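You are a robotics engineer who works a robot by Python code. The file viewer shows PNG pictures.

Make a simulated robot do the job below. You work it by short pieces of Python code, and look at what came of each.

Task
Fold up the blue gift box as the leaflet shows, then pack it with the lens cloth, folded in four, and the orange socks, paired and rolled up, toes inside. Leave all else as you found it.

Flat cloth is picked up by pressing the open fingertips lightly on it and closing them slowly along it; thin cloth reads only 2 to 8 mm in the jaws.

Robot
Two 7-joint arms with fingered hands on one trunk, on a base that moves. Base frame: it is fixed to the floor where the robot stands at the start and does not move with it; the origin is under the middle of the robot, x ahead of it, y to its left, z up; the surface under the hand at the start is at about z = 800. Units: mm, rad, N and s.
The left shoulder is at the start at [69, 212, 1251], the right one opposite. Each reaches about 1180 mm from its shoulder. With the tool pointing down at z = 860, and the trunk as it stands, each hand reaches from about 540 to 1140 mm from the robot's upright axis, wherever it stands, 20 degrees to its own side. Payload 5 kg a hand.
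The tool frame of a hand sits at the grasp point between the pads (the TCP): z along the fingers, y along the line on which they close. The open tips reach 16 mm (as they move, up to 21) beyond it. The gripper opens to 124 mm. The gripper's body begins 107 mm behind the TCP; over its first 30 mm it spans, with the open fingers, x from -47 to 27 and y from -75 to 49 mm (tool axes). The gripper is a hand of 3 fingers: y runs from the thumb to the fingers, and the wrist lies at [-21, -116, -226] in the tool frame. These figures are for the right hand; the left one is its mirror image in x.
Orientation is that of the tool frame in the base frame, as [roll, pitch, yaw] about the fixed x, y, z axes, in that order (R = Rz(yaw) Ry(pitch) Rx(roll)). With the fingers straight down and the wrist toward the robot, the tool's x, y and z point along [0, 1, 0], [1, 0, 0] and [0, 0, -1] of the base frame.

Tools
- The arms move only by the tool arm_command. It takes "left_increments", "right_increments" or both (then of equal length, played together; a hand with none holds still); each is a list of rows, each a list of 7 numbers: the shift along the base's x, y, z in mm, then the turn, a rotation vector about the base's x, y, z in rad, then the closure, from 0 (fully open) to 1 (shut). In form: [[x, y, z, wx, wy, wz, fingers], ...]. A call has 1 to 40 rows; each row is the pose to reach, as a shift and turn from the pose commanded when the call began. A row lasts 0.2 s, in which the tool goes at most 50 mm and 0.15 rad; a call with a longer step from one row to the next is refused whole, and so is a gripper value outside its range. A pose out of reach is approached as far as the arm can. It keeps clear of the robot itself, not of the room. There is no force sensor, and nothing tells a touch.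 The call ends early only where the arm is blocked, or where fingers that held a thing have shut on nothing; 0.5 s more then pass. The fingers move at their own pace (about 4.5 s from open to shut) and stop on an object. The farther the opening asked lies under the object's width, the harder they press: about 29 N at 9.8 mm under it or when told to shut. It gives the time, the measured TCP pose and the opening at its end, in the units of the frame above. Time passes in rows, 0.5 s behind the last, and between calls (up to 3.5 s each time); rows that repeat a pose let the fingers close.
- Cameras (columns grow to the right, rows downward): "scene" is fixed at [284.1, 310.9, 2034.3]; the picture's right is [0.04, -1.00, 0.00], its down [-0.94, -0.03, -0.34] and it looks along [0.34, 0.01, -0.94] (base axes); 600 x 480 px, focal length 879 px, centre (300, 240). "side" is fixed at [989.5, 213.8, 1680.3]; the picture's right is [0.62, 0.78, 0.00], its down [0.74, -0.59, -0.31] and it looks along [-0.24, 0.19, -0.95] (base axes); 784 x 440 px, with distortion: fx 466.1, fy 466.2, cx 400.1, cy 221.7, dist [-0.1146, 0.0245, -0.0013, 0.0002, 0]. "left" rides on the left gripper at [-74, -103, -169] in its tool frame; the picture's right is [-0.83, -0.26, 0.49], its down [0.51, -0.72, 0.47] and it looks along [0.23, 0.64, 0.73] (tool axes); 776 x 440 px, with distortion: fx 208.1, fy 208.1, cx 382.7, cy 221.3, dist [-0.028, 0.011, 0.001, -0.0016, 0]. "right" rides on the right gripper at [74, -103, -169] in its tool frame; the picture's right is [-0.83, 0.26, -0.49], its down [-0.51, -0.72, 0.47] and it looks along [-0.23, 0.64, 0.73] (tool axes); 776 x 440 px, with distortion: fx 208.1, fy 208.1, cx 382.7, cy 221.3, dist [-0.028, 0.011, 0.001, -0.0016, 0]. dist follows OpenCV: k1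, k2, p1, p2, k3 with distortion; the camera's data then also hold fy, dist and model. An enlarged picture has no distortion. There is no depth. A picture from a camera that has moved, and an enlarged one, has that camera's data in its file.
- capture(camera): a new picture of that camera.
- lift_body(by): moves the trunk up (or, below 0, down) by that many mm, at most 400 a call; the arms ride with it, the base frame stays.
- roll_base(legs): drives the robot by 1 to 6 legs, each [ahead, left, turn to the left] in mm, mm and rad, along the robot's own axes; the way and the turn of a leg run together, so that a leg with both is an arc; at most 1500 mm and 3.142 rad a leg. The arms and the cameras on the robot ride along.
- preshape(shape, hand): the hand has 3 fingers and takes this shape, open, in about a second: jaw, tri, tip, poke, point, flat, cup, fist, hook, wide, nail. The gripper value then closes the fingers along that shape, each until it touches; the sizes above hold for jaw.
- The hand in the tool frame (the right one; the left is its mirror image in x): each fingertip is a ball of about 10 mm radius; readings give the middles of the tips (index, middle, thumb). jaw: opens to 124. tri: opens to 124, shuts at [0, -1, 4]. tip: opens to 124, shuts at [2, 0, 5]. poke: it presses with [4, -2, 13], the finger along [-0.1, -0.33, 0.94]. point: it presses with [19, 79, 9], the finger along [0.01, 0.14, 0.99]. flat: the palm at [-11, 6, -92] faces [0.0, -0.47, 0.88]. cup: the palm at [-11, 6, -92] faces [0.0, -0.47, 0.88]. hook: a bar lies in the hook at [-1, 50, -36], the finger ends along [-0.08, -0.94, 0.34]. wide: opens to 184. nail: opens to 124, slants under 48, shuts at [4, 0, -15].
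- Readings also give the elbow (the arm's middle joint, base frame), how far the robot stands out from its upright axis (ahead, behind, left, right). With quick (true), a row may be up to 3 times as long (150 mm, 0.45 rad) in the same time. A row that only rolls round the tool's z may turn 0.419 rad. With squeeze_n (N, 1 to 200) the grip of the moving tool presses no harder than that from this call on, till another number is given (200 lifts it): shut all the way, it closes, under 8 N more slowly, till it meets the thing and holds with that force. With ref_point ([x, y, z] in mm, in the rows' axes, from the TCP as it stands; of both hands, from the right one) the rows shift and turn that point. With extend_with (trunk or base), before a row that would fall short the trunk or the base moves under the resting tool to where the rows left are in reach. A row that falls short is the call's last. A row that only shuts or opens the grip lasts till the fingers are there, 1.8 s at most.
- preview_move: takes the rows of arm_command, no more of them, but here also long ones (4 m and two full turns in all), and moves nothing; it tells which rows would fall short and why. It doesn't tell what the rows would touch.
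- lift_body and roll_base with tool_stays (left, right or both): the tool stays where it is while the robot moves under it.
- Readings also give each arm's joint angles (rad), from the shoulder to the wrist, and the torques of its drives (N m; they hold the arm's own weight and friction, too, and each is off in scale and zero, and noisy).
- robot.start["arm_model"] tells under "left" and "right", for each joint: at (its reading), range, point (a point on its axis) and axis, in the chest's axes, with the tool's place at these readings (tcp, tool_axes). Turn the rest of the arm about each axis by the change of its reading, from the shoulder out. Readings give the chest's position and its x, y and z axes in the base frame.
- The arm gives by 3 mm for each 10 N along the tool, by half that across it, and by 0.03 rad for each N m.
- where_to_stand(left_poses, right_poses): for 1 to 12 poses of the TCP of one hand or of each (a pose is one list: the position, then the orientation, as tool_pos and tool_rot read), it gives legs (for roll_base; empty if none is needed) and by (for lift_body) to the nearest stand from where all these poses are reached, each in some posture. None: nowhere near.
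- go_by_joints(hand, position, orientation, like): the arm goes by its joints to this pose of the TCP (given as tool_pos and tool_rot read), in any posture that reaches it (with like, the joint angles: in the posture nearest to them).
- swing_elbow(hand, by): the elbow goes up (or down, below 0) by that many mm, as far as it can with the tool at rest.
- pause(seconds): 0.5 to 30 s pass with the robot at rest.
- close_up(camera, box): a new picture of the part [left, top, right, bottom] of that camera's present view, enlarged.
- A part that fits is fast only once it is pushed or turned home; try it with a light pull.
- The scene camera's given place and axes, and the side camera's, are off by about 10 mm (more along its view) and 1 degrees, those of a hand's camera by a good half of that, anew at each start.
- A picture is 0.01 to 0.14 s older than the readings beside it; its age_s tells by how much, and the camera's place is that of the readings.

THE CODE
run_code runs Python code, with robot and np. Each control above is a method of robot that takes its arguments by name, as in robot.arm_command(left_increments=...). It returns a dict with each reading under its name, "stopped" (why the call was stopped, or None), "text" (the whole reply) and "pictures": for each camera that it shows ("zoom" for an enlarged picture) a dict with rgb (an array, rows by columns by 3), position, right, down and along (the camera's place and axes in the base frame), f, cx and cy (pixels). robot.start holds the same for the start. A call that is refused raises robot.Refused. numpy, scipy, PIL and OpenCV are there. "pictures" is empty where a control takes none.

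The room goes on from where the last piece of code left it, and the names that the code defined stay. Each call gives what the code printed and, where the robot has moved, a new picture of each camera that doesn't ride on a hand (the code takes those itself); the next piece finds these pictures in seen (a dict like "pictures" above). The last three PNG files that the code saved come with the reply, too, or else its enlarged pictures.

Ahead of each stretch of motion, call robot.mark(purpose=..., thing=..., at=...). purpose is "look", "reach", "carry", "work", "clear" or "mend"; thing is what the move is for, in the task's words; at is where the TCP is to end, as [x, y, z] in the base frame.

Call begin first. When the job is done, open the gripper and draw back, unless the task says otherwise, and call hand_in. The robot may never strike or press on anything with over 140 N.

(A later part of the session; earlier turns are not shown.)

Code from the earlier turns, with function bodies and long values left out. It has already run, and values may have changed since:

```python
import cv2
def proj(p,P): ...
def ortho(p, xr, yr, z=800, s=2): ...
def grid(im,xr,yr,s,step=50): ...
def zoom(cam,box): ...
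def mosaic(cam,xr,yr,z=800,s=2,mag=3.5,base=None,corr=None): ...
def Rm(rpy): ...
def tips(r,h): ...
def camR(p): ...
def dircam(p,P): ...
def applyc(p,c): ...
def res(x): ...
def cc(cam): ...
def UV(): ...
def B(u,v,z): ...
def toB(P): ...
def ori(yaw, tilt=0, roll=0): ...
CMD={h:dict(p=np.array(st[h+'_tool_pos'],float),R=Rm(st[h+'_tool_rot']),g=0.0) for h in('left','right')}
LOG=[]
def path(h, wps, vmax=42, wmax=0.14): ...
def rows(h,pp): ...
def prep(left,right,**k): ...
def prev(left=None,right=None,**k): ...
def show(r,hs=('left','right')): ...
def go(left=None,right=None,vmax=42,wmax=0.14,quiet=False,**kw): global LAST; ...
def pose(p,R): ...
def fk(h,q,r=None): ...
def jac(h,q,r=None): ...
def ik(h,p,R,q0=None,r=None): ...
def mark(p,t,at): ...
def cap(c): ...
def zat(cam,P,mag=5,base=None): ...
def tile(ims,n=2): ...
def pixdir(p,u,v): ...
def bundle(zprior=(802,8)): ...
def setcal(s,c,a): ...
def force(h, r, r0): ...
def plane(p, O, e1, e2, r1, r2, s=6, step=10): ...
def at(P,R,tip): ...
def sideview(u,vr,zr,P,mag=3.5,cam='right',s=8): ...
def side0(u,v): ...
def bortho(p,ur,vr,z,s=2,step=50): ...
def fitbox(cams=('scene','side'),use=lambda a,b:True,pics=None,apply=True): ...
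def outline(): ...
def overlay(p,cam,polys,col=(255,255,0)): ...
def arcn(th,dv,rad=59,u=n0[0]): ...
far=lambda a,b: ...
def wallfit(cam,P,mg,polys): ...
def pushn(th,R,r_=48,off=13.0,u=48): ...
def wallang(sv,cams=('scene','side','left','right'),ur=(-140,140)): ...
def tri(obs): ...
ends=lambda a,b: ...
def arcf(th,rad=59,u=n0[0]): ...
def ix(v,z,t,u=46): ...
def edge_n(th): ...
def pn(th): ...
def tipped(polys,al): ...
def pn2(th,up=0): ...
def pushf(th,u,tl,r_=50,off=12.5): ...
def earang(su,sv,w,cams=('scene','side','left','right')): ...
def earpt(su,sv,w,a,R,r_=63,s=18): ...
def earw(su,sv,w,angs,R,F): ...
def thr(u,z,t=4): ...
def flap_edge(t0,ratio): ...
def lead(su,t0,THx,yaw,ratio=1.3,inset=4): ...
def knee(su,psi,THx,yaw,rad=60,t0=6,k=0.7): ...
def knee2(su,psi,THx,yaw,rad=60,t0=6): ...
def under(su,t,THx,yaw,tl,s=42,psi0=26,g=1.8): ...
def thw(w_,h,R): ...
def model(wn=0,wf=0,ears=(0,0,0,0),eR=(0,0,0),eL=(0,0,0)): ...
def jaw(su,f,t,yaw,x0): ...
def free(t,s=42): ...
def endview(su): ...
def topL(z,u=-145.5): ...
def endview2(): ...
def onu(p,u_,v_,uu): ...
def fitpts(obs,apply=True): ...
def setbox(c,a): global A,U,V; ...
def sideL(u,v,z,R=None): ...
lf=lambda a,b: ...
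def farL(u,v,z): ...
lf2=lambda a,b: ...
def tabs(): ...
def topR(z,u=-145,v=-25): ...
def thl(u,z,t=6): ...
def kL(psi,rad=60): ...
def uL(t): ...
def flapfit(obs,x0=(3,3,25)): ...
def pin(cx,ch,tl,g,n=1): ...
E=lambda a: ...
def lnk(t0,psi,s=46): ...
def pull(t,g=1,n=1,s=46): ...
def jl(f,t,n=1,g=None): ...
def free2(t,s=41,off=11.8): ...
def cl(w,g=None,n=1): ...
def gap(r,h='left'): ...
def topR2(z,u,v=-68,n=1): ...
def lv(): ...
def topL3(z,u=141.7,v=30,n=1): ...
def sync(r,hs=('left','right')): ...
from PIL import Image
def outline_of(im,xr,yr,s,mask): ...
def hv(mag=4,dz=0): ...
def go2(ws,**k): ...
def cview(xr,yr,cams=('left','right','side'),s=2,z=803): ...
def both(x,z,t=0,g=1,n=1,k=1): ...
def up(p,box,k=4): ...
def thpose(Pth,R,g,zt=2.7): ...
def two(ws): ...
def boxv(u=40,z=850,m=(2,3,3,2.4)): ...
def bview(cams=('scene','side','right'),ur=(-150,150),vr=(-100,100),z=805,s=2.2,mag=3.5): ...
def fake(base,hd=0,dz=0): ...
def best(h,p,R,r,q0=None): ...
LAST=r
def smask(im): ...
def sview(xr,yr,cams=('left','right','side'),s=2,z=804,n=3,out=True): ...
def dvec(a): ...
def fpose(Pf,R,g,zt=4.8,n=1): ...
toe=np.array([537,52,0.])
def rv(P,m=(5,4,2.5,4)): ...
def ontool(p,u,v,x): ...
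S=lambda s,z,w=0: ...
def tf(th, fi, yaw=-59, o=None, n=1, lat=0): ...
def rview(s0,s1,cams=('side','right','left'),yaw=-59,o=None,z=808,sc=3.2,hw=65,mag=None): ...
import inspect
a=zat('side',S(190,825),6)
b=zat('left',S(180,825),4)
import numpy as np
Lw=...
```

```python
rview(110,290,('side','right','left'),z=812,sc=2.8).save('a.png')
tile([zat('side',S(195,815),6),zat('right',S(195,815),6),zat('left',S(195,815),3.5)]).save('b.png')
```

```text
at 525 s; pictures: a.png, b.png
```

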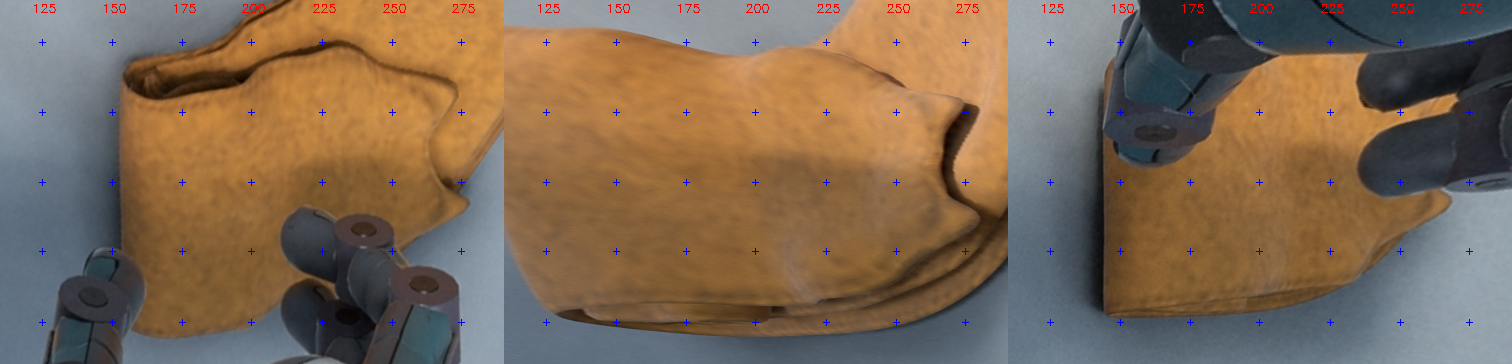

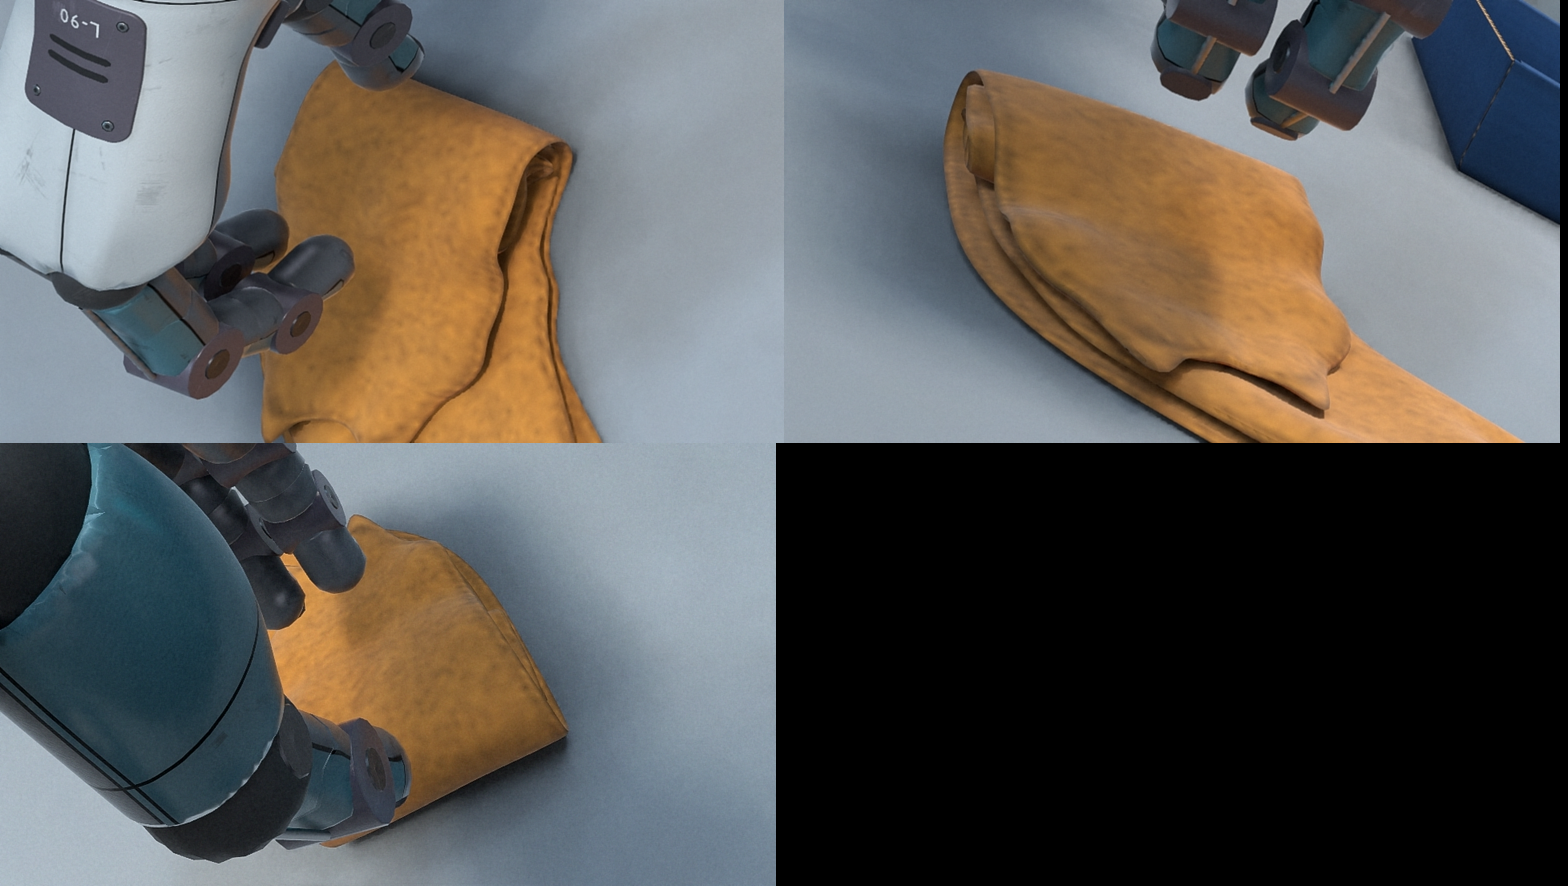

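```python
def sz(P,yaw=-59,o=None):
    o=toe if o is None else o; v=np.array(P)-o*[1,1,0]; return np.array([v@dvec(yaw),v@dvec(yaw+90),v[...,2]]).T
for r in LOG[-26:]:
    T=tips(r,'left'); q=sz(T); R=Rm(r['left_tool_rot'])
    print(r['clock'],'w',r['left_width'],'tilt',round(np.degrees(np.arcsin(R[2,1]))),'thumb',q[2].round(1),'idx',q[0].round(1),'mid',q[1].round(1))
```

```text
458.7 w 0.0 tilt 6 thumb [-308.9  329.8  933.6] idx [-297.8  315.4  933.1] mid [-294.1  340.9  934.2]
461.4 w 0.0 tilt -30 thumb [-214.6  322.5  833. ] idx [-208.5  306.5  825.3] mid [-200.3  332.   826.3]
462.9 w 20.3 tilt -6 thumb [-206.9  313.   829.1] idx [-168.6  291.9  824.4] mid [-161.7  314.5  824.4]
464.6 w 29.6 tilt 0 thumb [-159.4  294.1  920.4] idx [-111.2  276.4  919.7] mid [-107.6  300.1  919.7]
480.4 w 25.2 tilt 0 thumb [ 155.3 -172.9  836.8] idx [ 202.1 -179.4  834.3] mid [ 200.8 -155.1  834.5]
481.5 w 25.5 tilt 0 thumb [ 149.4 -173.5  812.7] idx [ 196.2 -179.9  810.4] mid [ 194.4 -156.3  811.7]
485.1 w 2.6 tilt 2 thumb [ 170.6 -170.7  814.4] idx [ 182.  -181.   810.8] mid [ 178.6 -156.   812.8]
486.2 w 0.0 tilt 1 thumb [ 161.  -163.   848.2] idx [ 177.4 -171.1  845.7] mid [ 175.6 -147.7  845.2]
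489.6 w 46.1 tilt 1 thumb [ 148.5 -168.   812. ] idx [ 214.7 -167.5  811.5] mid [ 210.5 -143.6  811.8]
493.1 w 3.8 tilt 1 thumb [ 195.9 -162.9  813.6] idx [ 215.3 -167.9  810.9] mid [ 208.4 -145.3  812.2]
494.2 w 2.0 tilt 1 thumb [ 190.3 -156.7  847.2] idx [ 210.1 -161.3  846. ] mid [ 202.5 -138.   846.5]
496.7 w 2.0 tilt 0 thumb [ 64.   -7.7 829.3] idx [ 83.  -14.9 827.7] mid [ 78.4   9.2 828.2]
497.7 w 2.0 tilt 0 thumb [ 59.8  -2.4 819.6] idx [ 78.7  -9.7 818. ] mid [ 74.4  14.4 818.5]
501.0 w 58.0 tilt -8 thumb [  4.8  -0.9 834. ] idx [ 83.7  -9.3 820.8] mid [ 83.3  13.8 821. ]
502.3 w 52.2 tilt 2 thumb [ 17.9   1.5 812. ] idx [ 89.5  -6.9 814.2] mid [ 89.8  17.3 814.6]
505.8 w 13.0 tilt 6 thumb [ 70.5  -0.6 813.8] idx [ 92.6  -8.4 813.1] mid [ 92.5  16.5 815.1]
507.3 w 7.0 tilt -28 thumb [ 83.6  -1.4 837.1] idx [101.1  -7.6 826.1] mid [100.   16.1 825.8]
508.9 w 6.7 tilt -50 thumb [104.   -0.8 841.5] idx [116.1  -6.9 824.7] mid [114.6  16.5 827.2]
511.4 w 30.7 tilt -1 thumb [115.3   0.4 830.2] idx [167.7  -9.  827.8] mid [167.6  16.2 827.3]
512.6 w 31.9 tilt 2 thumb [ 40.3   0.6 861.5] idx [ 91.8  -8.7 861.7] mid [ 92.7  16.5 862.3]
513.8 w 38.3 tilt 2 thumb [ 27.    0.3 813.8] idx [ 84.9  -7.9 813.4] mid [ 84.6  16.3 813.2]
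516.6 w 6.4 tilt 3 thumb [ 69.3  -0.5 814.8] idx [ 88.1  -7.  812.7] mid [ 86.6  15.7 812.6]
517.7 w 4.1 tilt -14 thumb [ 74.7   0.4 842.4] idx [ 92.4  -8.9 834.3] mid [ 88.7  15.8 836.2]
519.6 w 4.1 tilt -32 thumb [157.2   0.6 879.3] idx [171.6  -8.7 866.2] mid [169.8  15.  870.5]
521.7 w 4.1 tilt -48 thumb [199.1   3.  853.8] idx [209.8  -5.7 837.2] mid [207.6  18.  841.8]
524.2 w 40.3 tilt 0 thumb [140.2  -0.9 870.9] idx [203.3  -9.8 869.6] mid [203.   14.1 869.1]
at 525 s; pictures: none, as the robot has not moved
```

```python
o1=S(130,0,-1)-130*dvec(-55)
W=[tf((128,848),(228,848),-55,o1,n=7),tf((125,813),(250,817.5),-55,o1,n=6)]
mark('reach','orange socks',W[-1][0]); r=go(left=W,quiet=True)
print(r['left_width'],sz(tips(r,'left')).round(1))
a=[zat('side',S(195,815),5),zat('right',S(195,815),5)]
W=[tf((130,812.5),(216,817),-56,S(130,0,-1)-130*dvec(-56),n=8)]
mark('work','orange socks',W[-1][0]); r=go(left=W,quiet=True,squeeze_n=8)
print(r['left_width'],sz(tips(r,'left')).round(1))
tile(a+[zat('side',S(195,815),5),zat('right',S(195,815),5),zat('left',S(195,815),2.5)]).save('a.png')
```

```text
103.5 [[248.3  -1.7 817.5]
 [247.2  23.2 818. ]
 [126.    1.3 812.3]]
71.9 [[217.8  -3.2 817.6]
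 [215.7  20.1 817.4]
 [125.2  -1.1 812.2]]
at 531 s; pictures: scene, side, a.png
```

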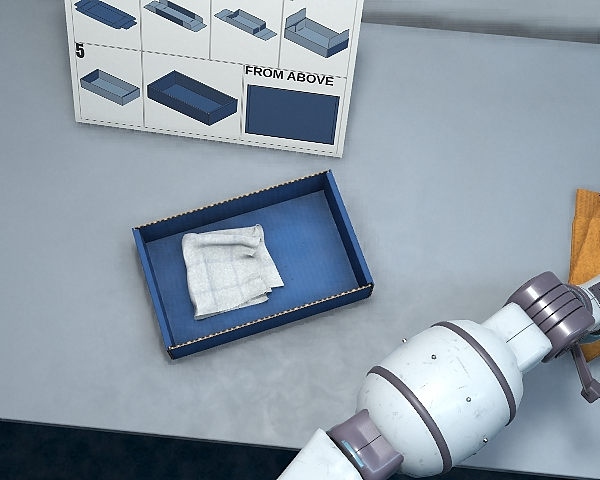

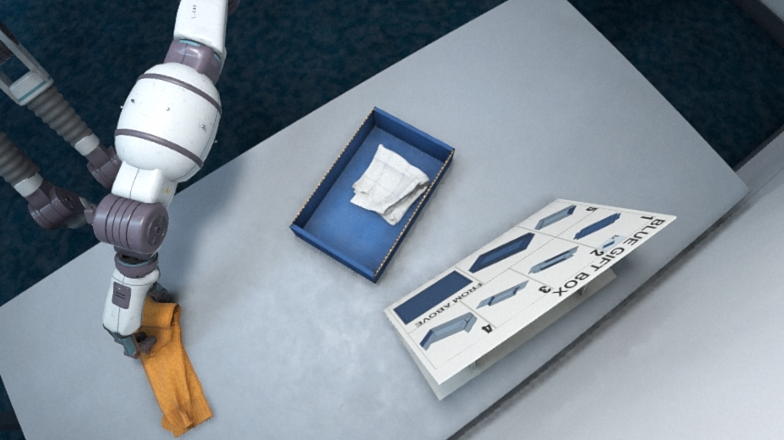

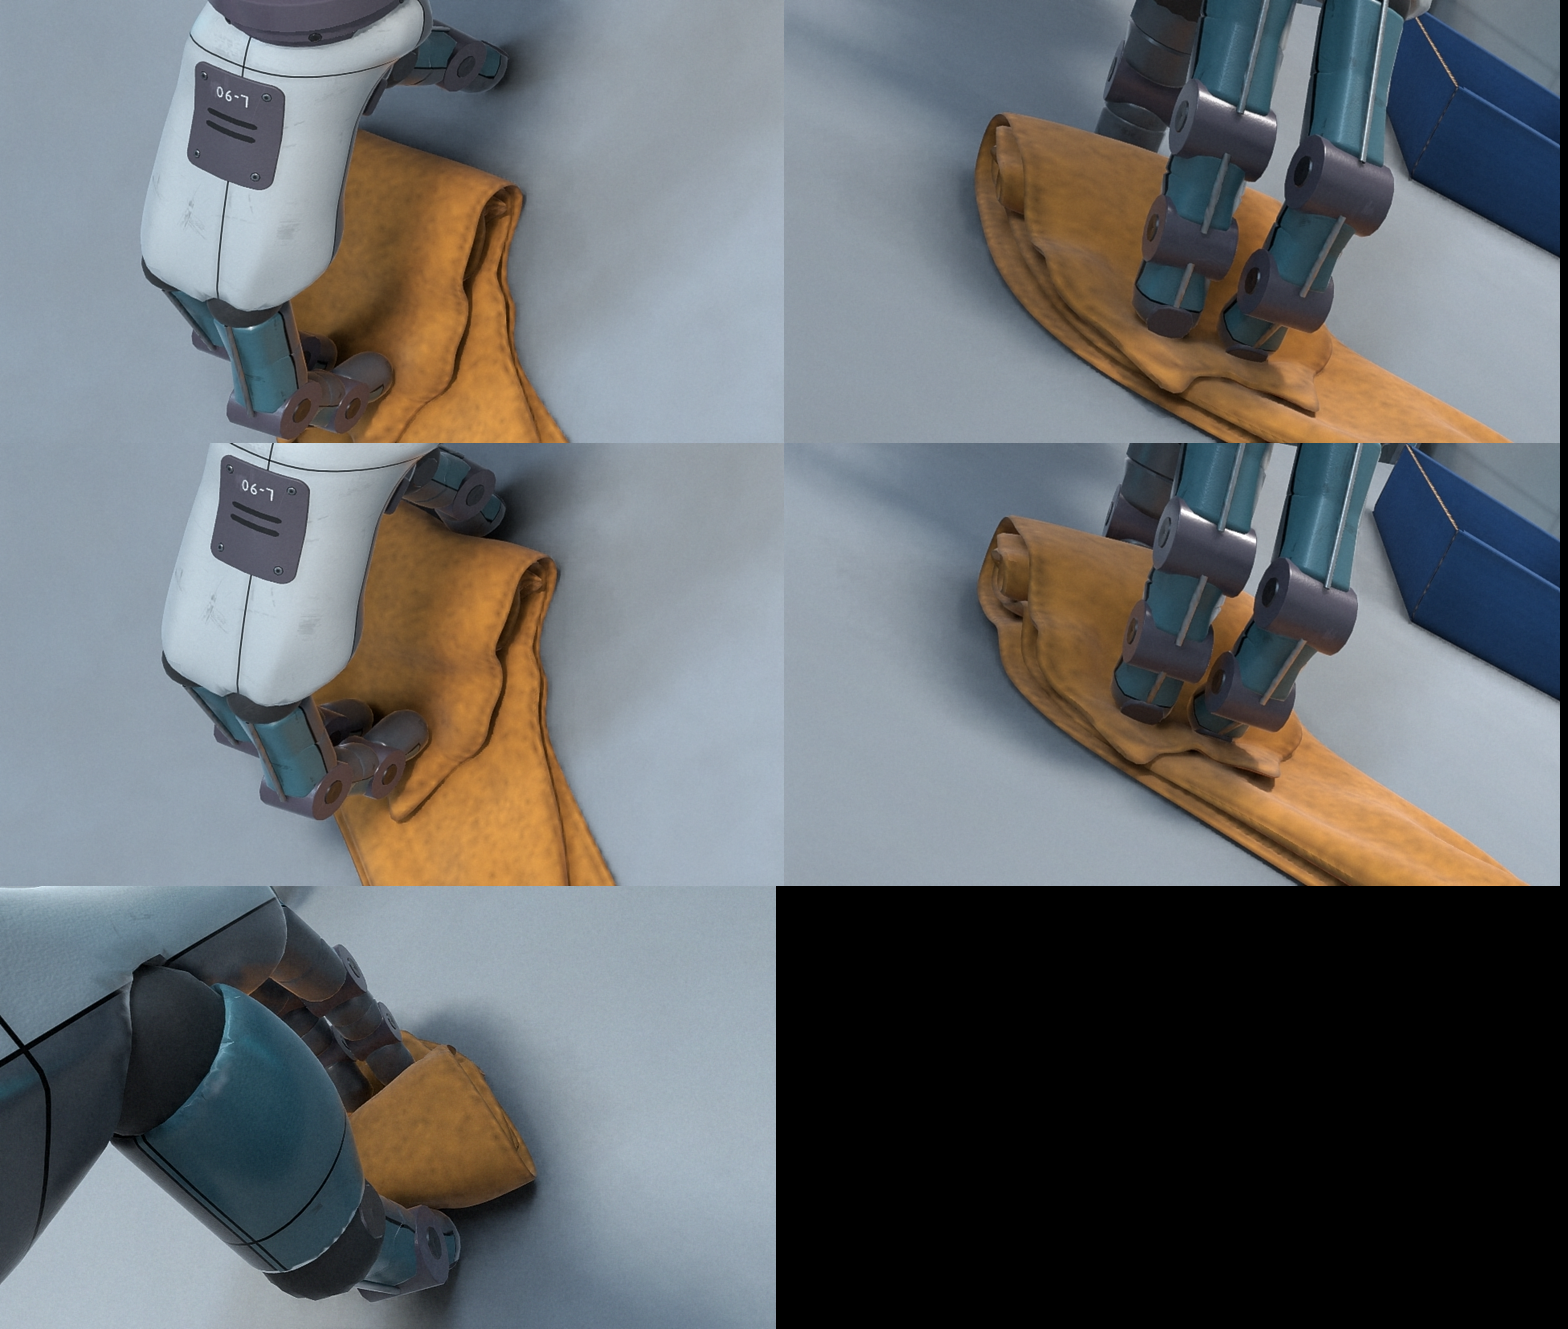

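```python
sview((540,880),(-230,20),('side','right'),s=2.2,n=2).save('a.png')
rview(100,270,('side','right','left'),z=812,sc=2.9).save('b.png')
for t in (20,35,45,55):
    for yaw in (-57,-40):
        q,e,m,el=best('left',S(150,850),ori(yaw,t),LAST); print(t,yaw,q.round(2),round(e,1),round(m,2),el.round(), 'wrist',(S(150,850)+ori(yaw,t)@[21,-116,-226]).round(),'cam',(S(150,850)+ori(yaw,t)@[-74,-103,-169]).round())
```

```text
20 -57 [ 1.19  0.98 -1.01  1.91  1.41 -0.58 -0.36] 0.0 0.61 [ 201.  386. 1048.] wrist [ 530.   91. 1023.] cam [468.  13. 974.]
20 -40 [ 1.16  1.   -1.03  2.03  0.76 -0.6   0.39] 0.0 0.48 [ 191.  389. 1044.] wrist [ 485.   59. 1023.] cam [448. -34. 974.]
35 -57 [ 0.86  0.91 -0.67  1.88  1.71 -0.48 -0.81] 0.0 0.63 [141. 368. 975.] wrist [510. 123. 969.] cam [453.  35. 929.]
35 -40 [ 0.97  1.02 -0.93  2.03  0.44 -0.29  0.58] 0.0 0.49 [ 146.  396. 1019.] wrist [456.  84. 969.] cam [428. -17. 929.]
45 -57 [ 1.19  1.07 -1.22  1.83  0.04  0.26  1.  ] 0.0 0.68 [ 176.  406. 1064.] wrist [500. 138. 928.] cam [447.  44. 897.]
45 -40 [ 0.81  0.98 -0.81  1.99 -0.11 -0.11  1.03] 0.0 0.52 [114. 386. 987.] wrist [443.  95. 928.] cam [419. -10. 897.]
55 -57 [ 0.95  0.99 -0.96  1.77  0.1   0.42  0.85] 0.0 0.74 [ 145.  388. 1007.] wrist [495. 146. 885.] cam [445.  49. 863.]
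55 -40 [ 0.74  0.95 -0.79  1.93  1.14  0.18 -0.29] 0.0 0.58 [ 99. 377. 968.] wrist [435. 101. 885.] cam [415.  -6. 863.]
at 531 s; pictures: a.png, b.png
```

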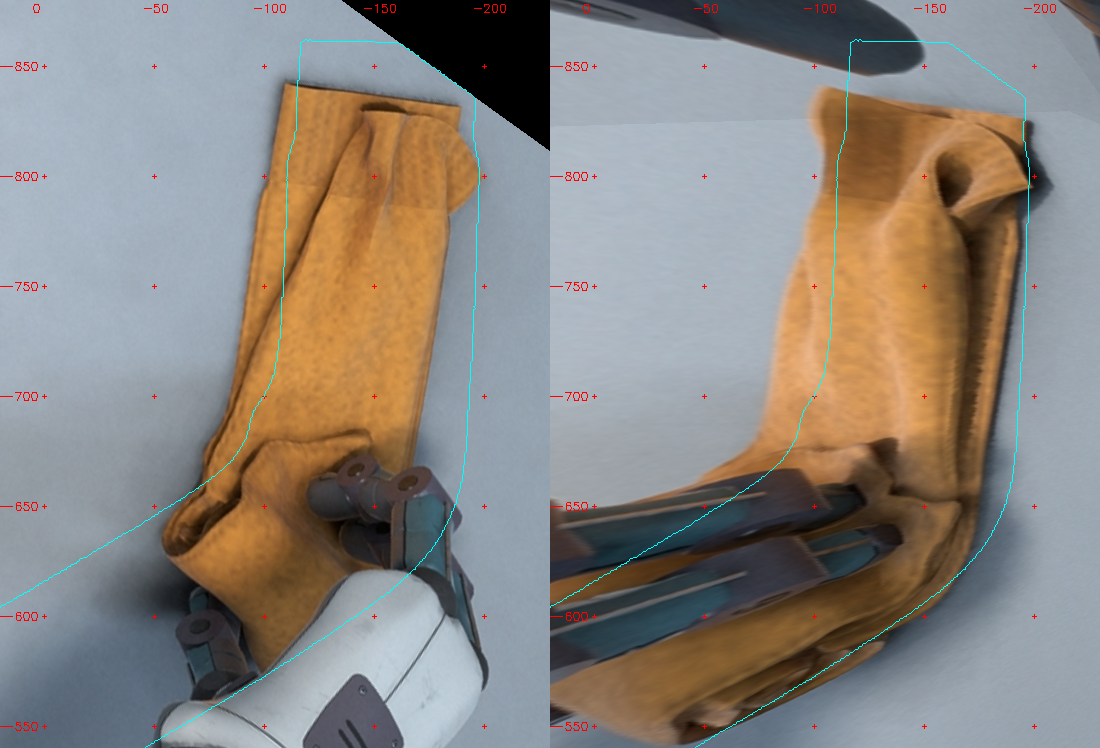

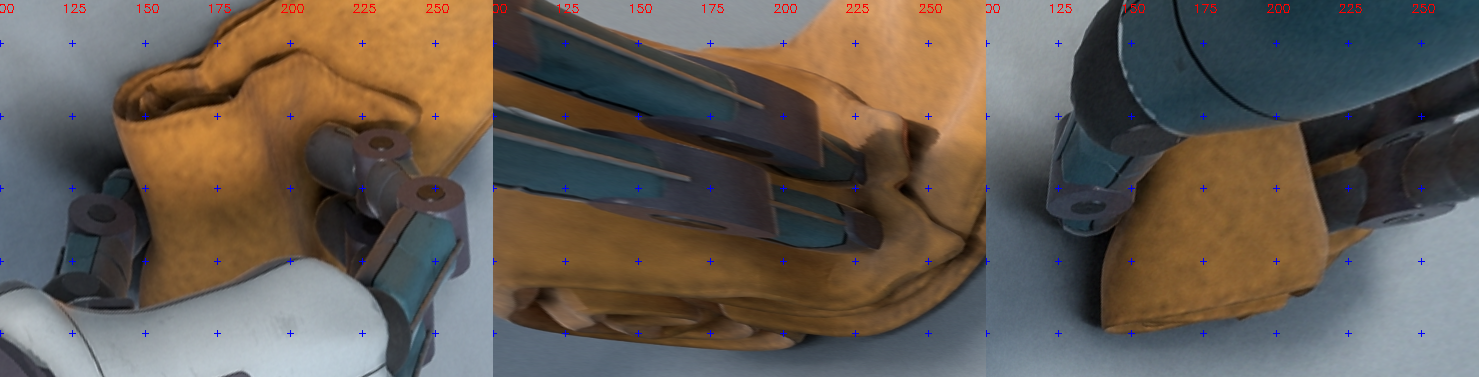

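```python
o1=S(130,0,-2)-130*dvec(-56)
W=[tf((128,813),(212,828),-56,o1,n=2),tf((140,812.5),(183,825),-56,o1,n=9)]
mark('work','orange socks',W[-1][0]); r=go(left=W,quiet=True,squeeze_n=10)
print(r['left_width'],sz(tips(r,'left')).round(1))
tile([zat('side',S(175,815),5),zat('right',S(175,815),5),zat('left',S(175,815),2.5)]).save('a.png')
```

```text
24.9 [[181.9  -7.1 824.2]
 [180.9  16.1 825.1]
 [147.4  -0.7 815.3]]
at 534 s; pictures: scene, side, a.png
```

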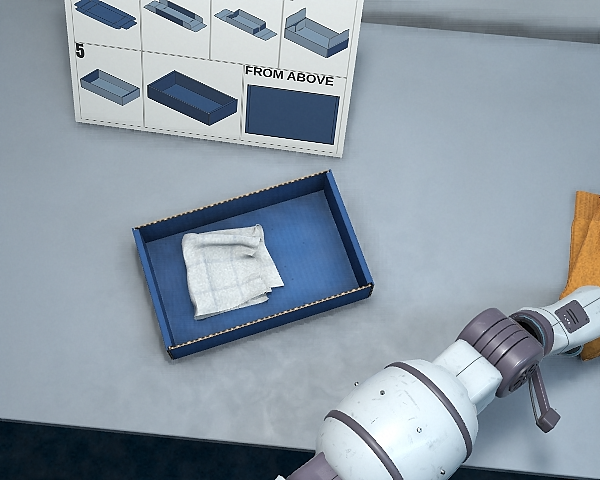

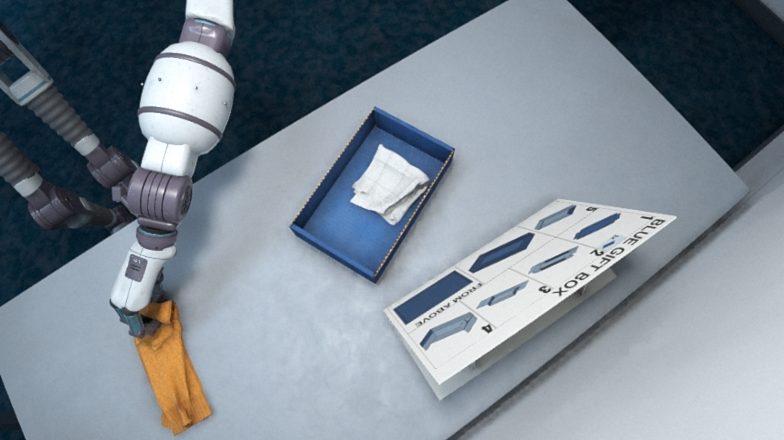

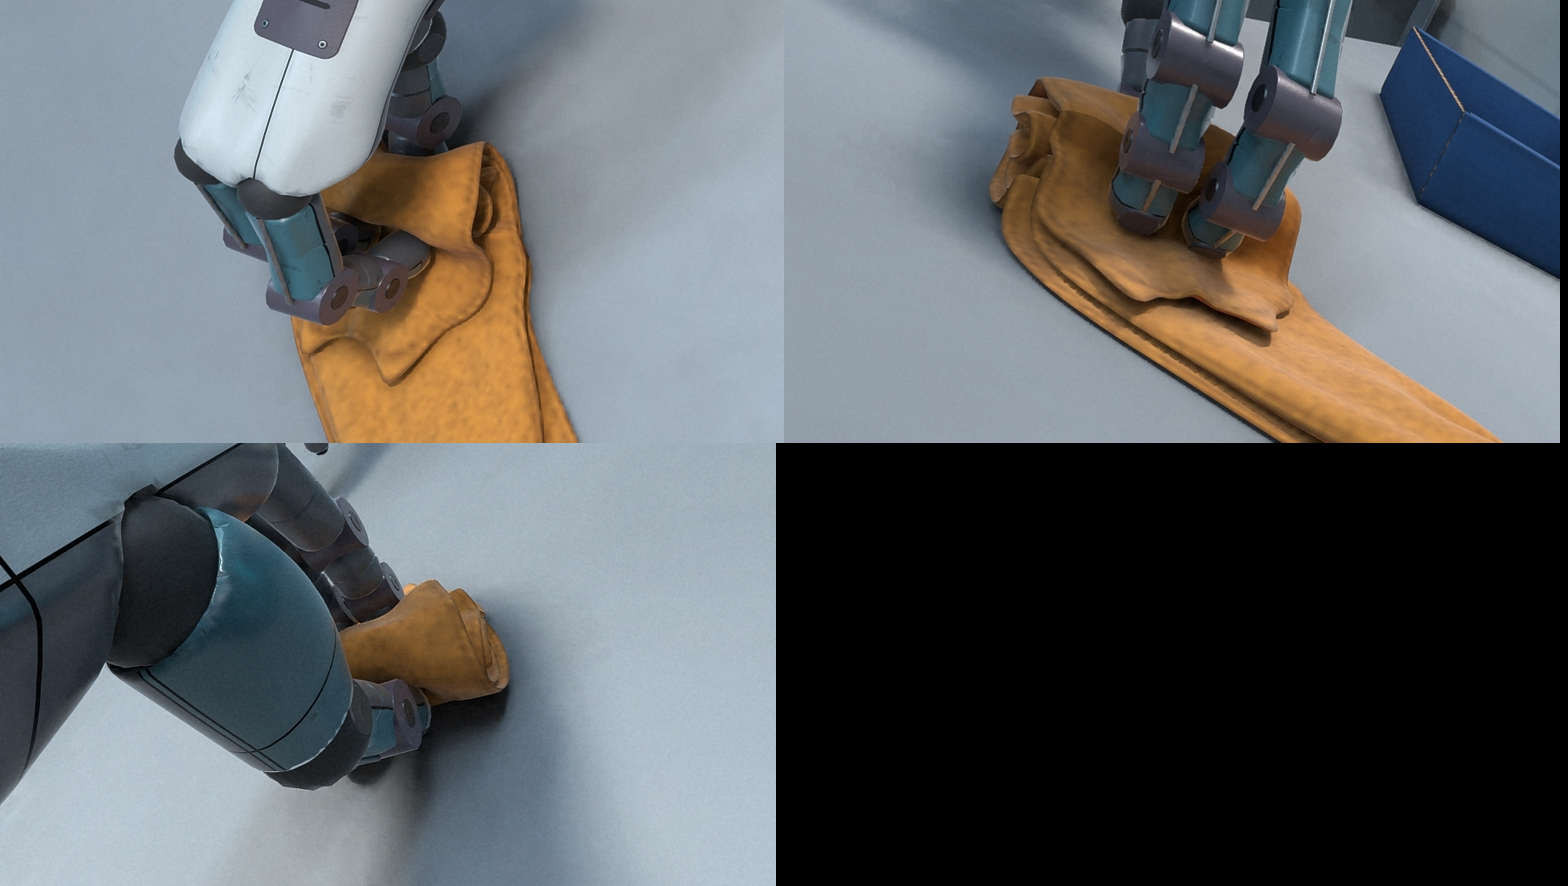

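```python
g=CMD['left']['g']; print(g,sz(CMD['left']['p']))
P=S(162,856,1)
mark('work','orange socks',P); r=go(left=[(P,ori(-52,28),g+0.05,5)],quiet=True)
print(r['left_width'],sz(tips(r,'left')).round(1))
tile([zat('side',S(175,830),5),zat('right',S(175,830),5),zat('left',S(165,830),2.5)]).save('a.png')
```

```text
0.8001611462490743 [160.189  -0.418 822.543]
18.8 [[178.9  -4.1 860.4]
 [178.6  18.9 861. ]
 [151.8   0.1 848.2]]
at 536 s; pictures: scene, side, a.png
```

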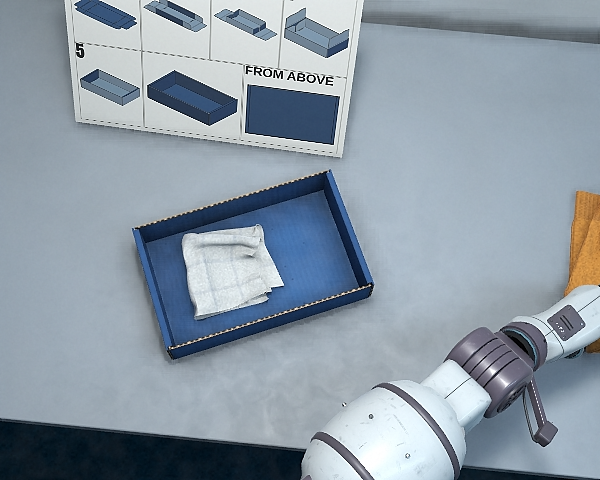

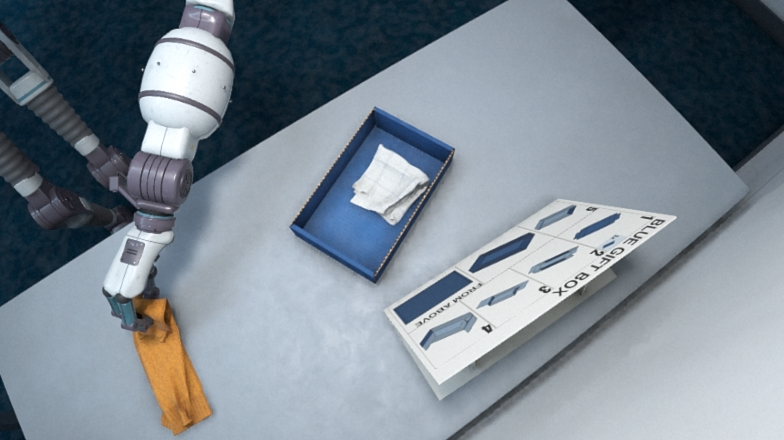

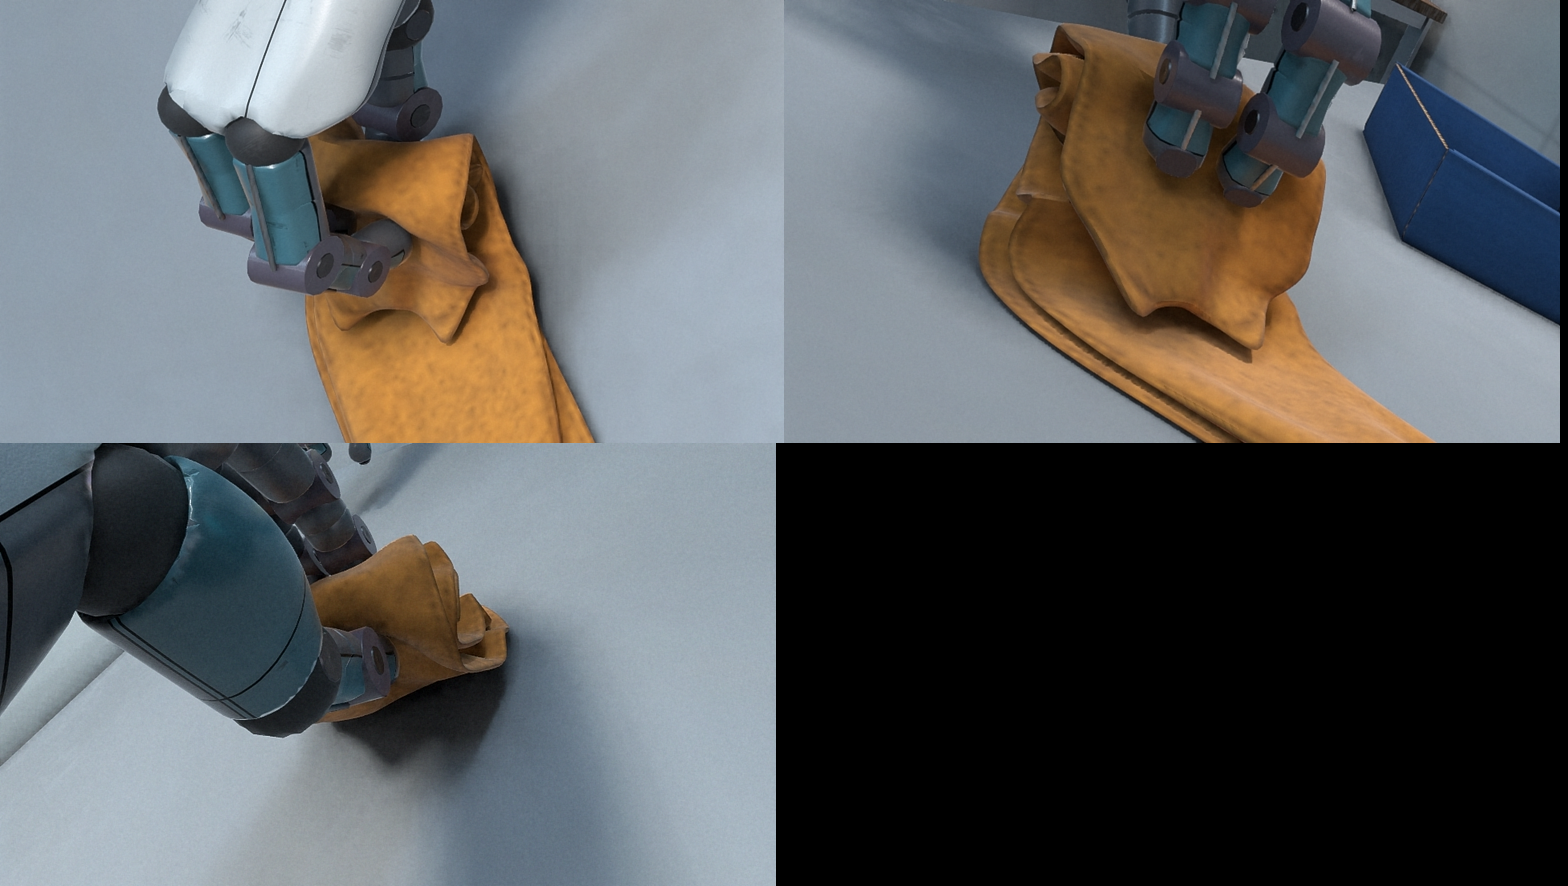

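```python
g=CMD['left']['g']
W=[(np.array([632.,-98,874]),ori(-42,8),g),(np.array([648.,-113,876]),ori(-20,-42),g)]
prev(left=W)
mark('work','orange socks',W[-1][0]); r=go(left=W)
Pc=np.array([645,-115,840.])
tile([zat('side',Pc,4.5),zat('right',Pc,5),zat('left',Pc,2.5)]).save('a.png')
```

```text
10 rows: every row is in reach
left fingertips at the last pose, as now bent (base frame): [[655.0, -124.0, 862.0], [663.0, -102.0, 860.0], [635.0, -108.0, 885.0]]
t 539.2
left [648.1, -112.6, 876.3] err [0.1 0.4 0.3] [-0.003  0.003 -0.004] w 12.5 tips [[-8.5, 17.0, 4.8], [14.9, 17.1, 5.2], [-0.2, -16.8, 4.0]] 
   q [1.669, 0.492, -1.279, 1.412, 1.288, -1.707, 0.517] tau [43.84, -0.15, 14.5, 3.82, -0.8, 0.01, -0.12]
at 540 s; pictures: scene, side, a.png
```

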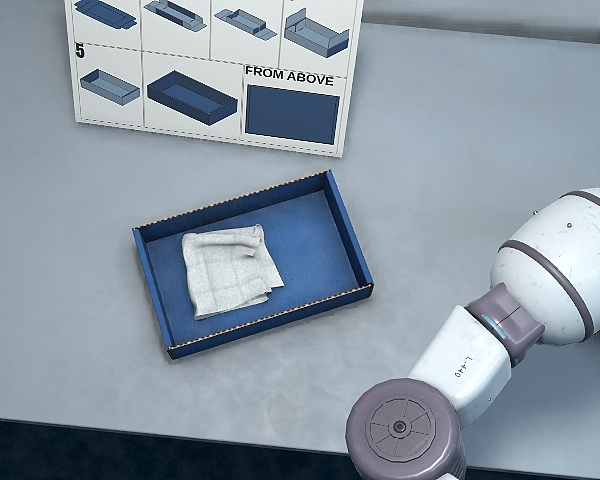

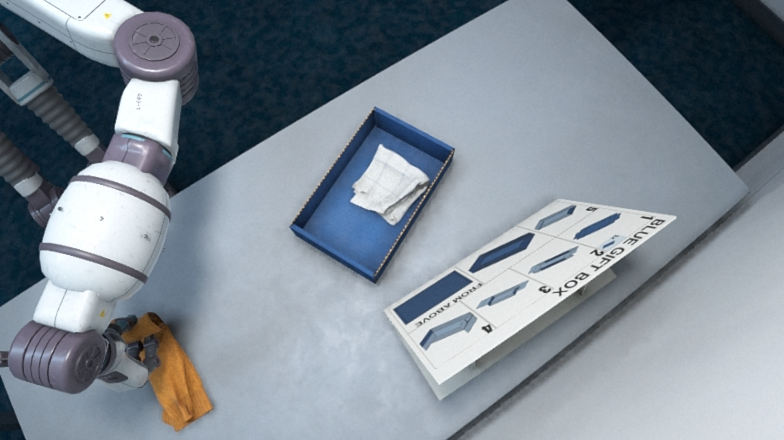

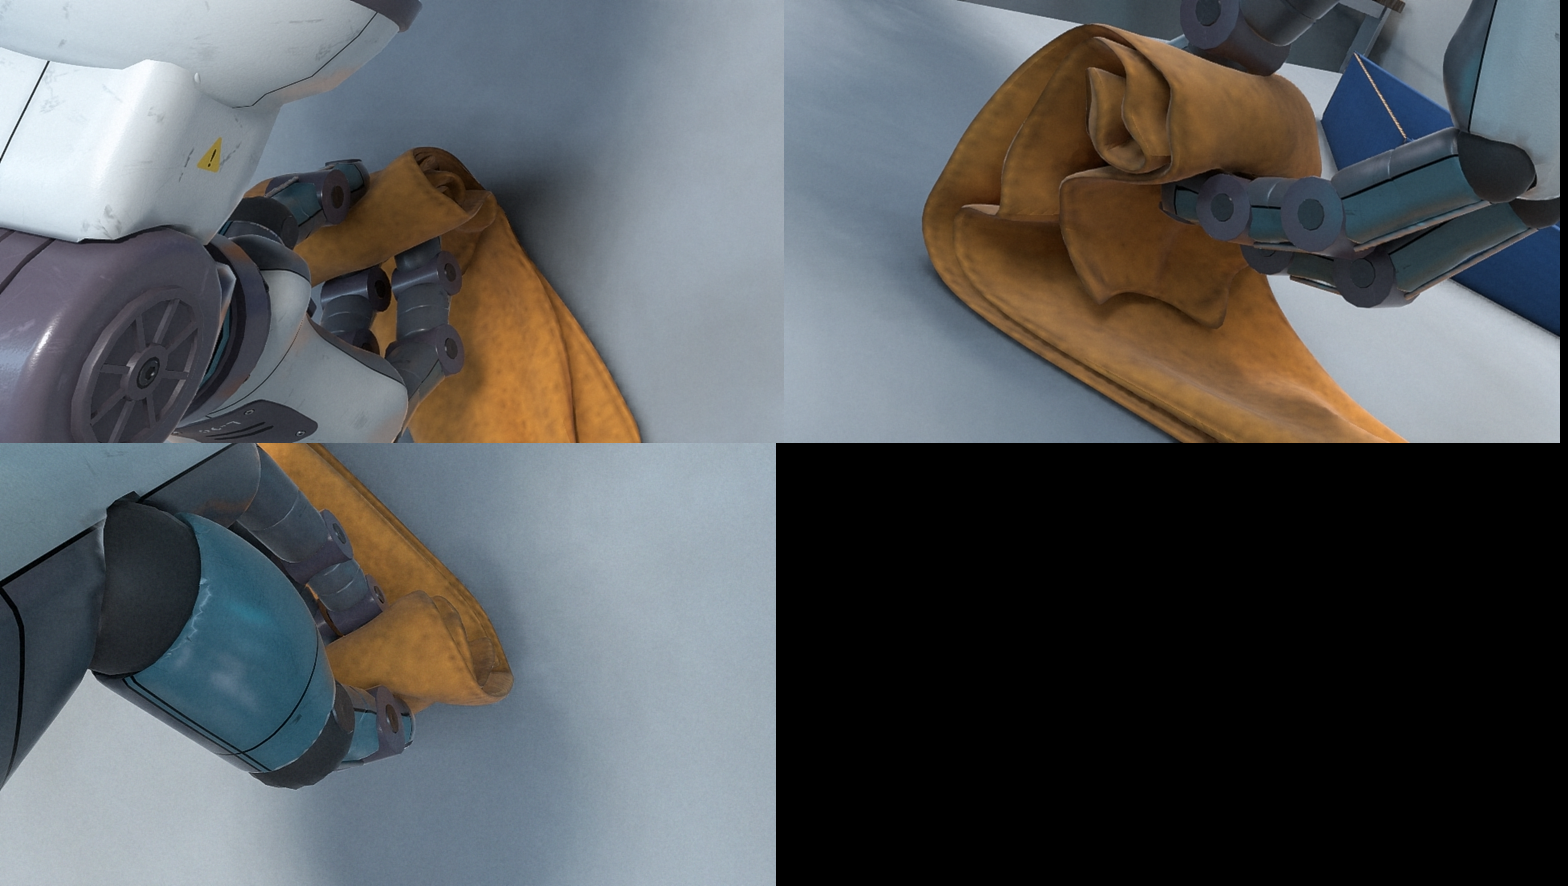

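```python
def ovl(cam,Pc,mag,yaw=-20,w=(-40,0),o=None,zs=(805,830,855,880),ss=(-50,-25,0,25,50)):
    p=cc(cam)(zat(cam,Pc,mag)); im=np.ascontiguousarray(p['rgb']).copy(); o=np.array(Pc)*[1,1,0] if o is None else o
    for k,w_ in enumerate(w):
        col=[(0,255,0),(255,255,255),(0,200,255)][k]
        for s in ss:
            P=np.array([o+s*dvec(yaw)+w_*dvec(yaw+90)+[0,0,z] for z in zs]); q=proj(p,P)
            for a in q: cv2.drawMarker(im,tuple(int(v) for v in a),col,cv2.MARKER_CROSS,7,1)
            if s==0: cv2.polylines(im,[q.astype(np.int32)],False,col,1)
    return cv2.resize(im,None,fx=1.8,fy=1.8,interpolation=cv2.INTER_CUBIC)
Image.fromarray(ovl('right',np.array([648,-113,840.]),5,w=(-42,-20))).save('a.png')
sview((560,860),(-220,-20),('side',),s=2.5,n=1).save('b.png')
```

```text
at 540 s; pictures: a.png, b.png
```

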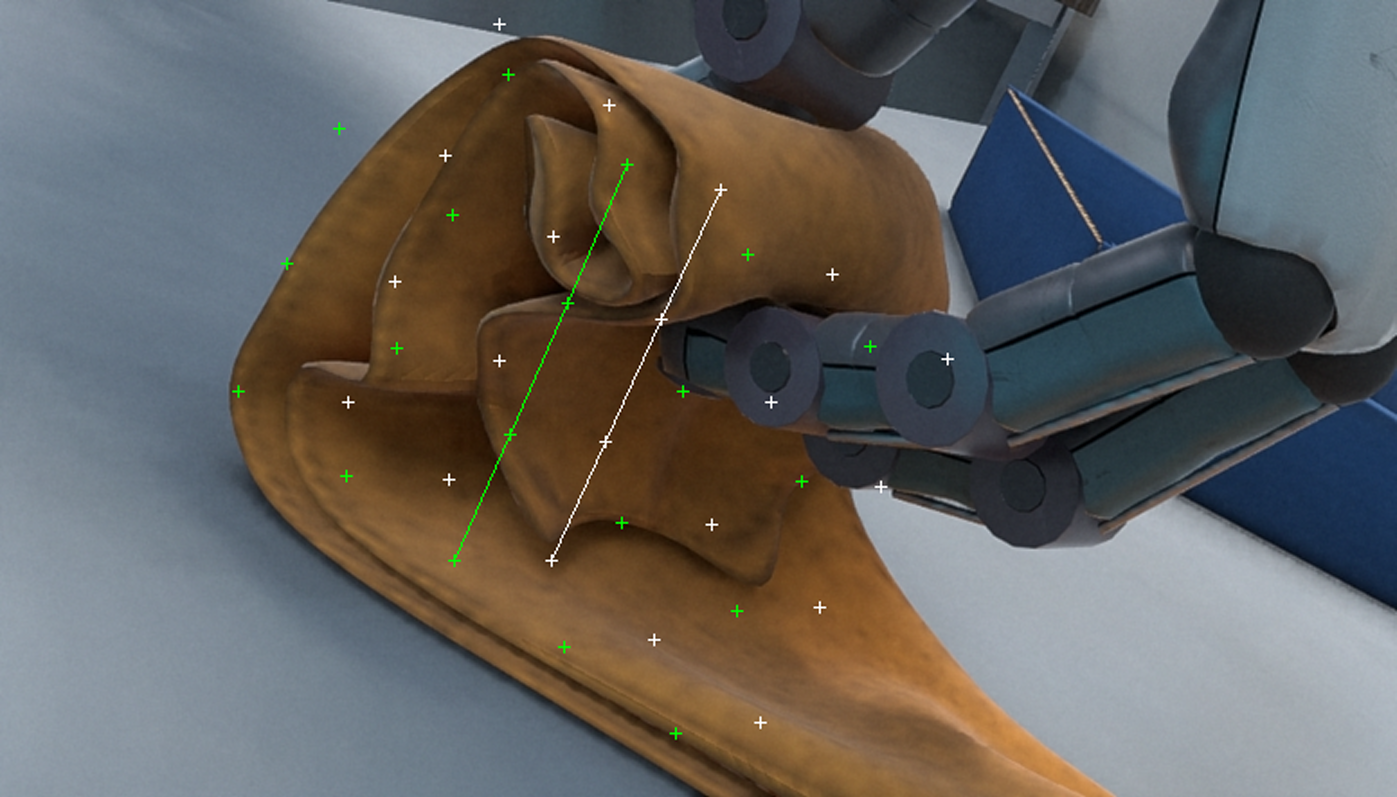

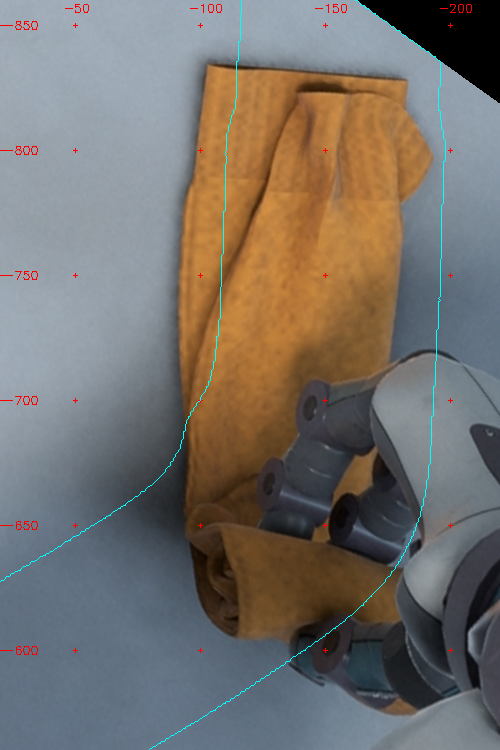

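```python
W=[(np.array([662.,-119,872]),ori(-14,-46),g,2),(np.array([668.,-122,856]),ori(-12,-48),g,2)]
mark('work','orange socks',W[-1][0]); r=go(left=W)
Image.fromarray(ovl('right',np.array([660,-122,835.]),5,yaw=-10,w=(-42,))).save('a.png')
```

```text
t 540.9
left [668.4, -122.0, 856.3] err [0.4 0.  0.3] [ 0.001 -0.    -0.008] w 12.5 tips [[-8.5, 17.0, 4.8], [14.9, 17.1, 5.2], [-0.2, -16.8, 4.0]] 
   q [1.676, 0.408, -1.299, 1.218, 1.326, -1.74, 0.56] tau [45.38, -0.55, 12.84, 4.66, -0.67, -0.06, -0.02]
at 541 s; pictures: scene, side, a.png
```

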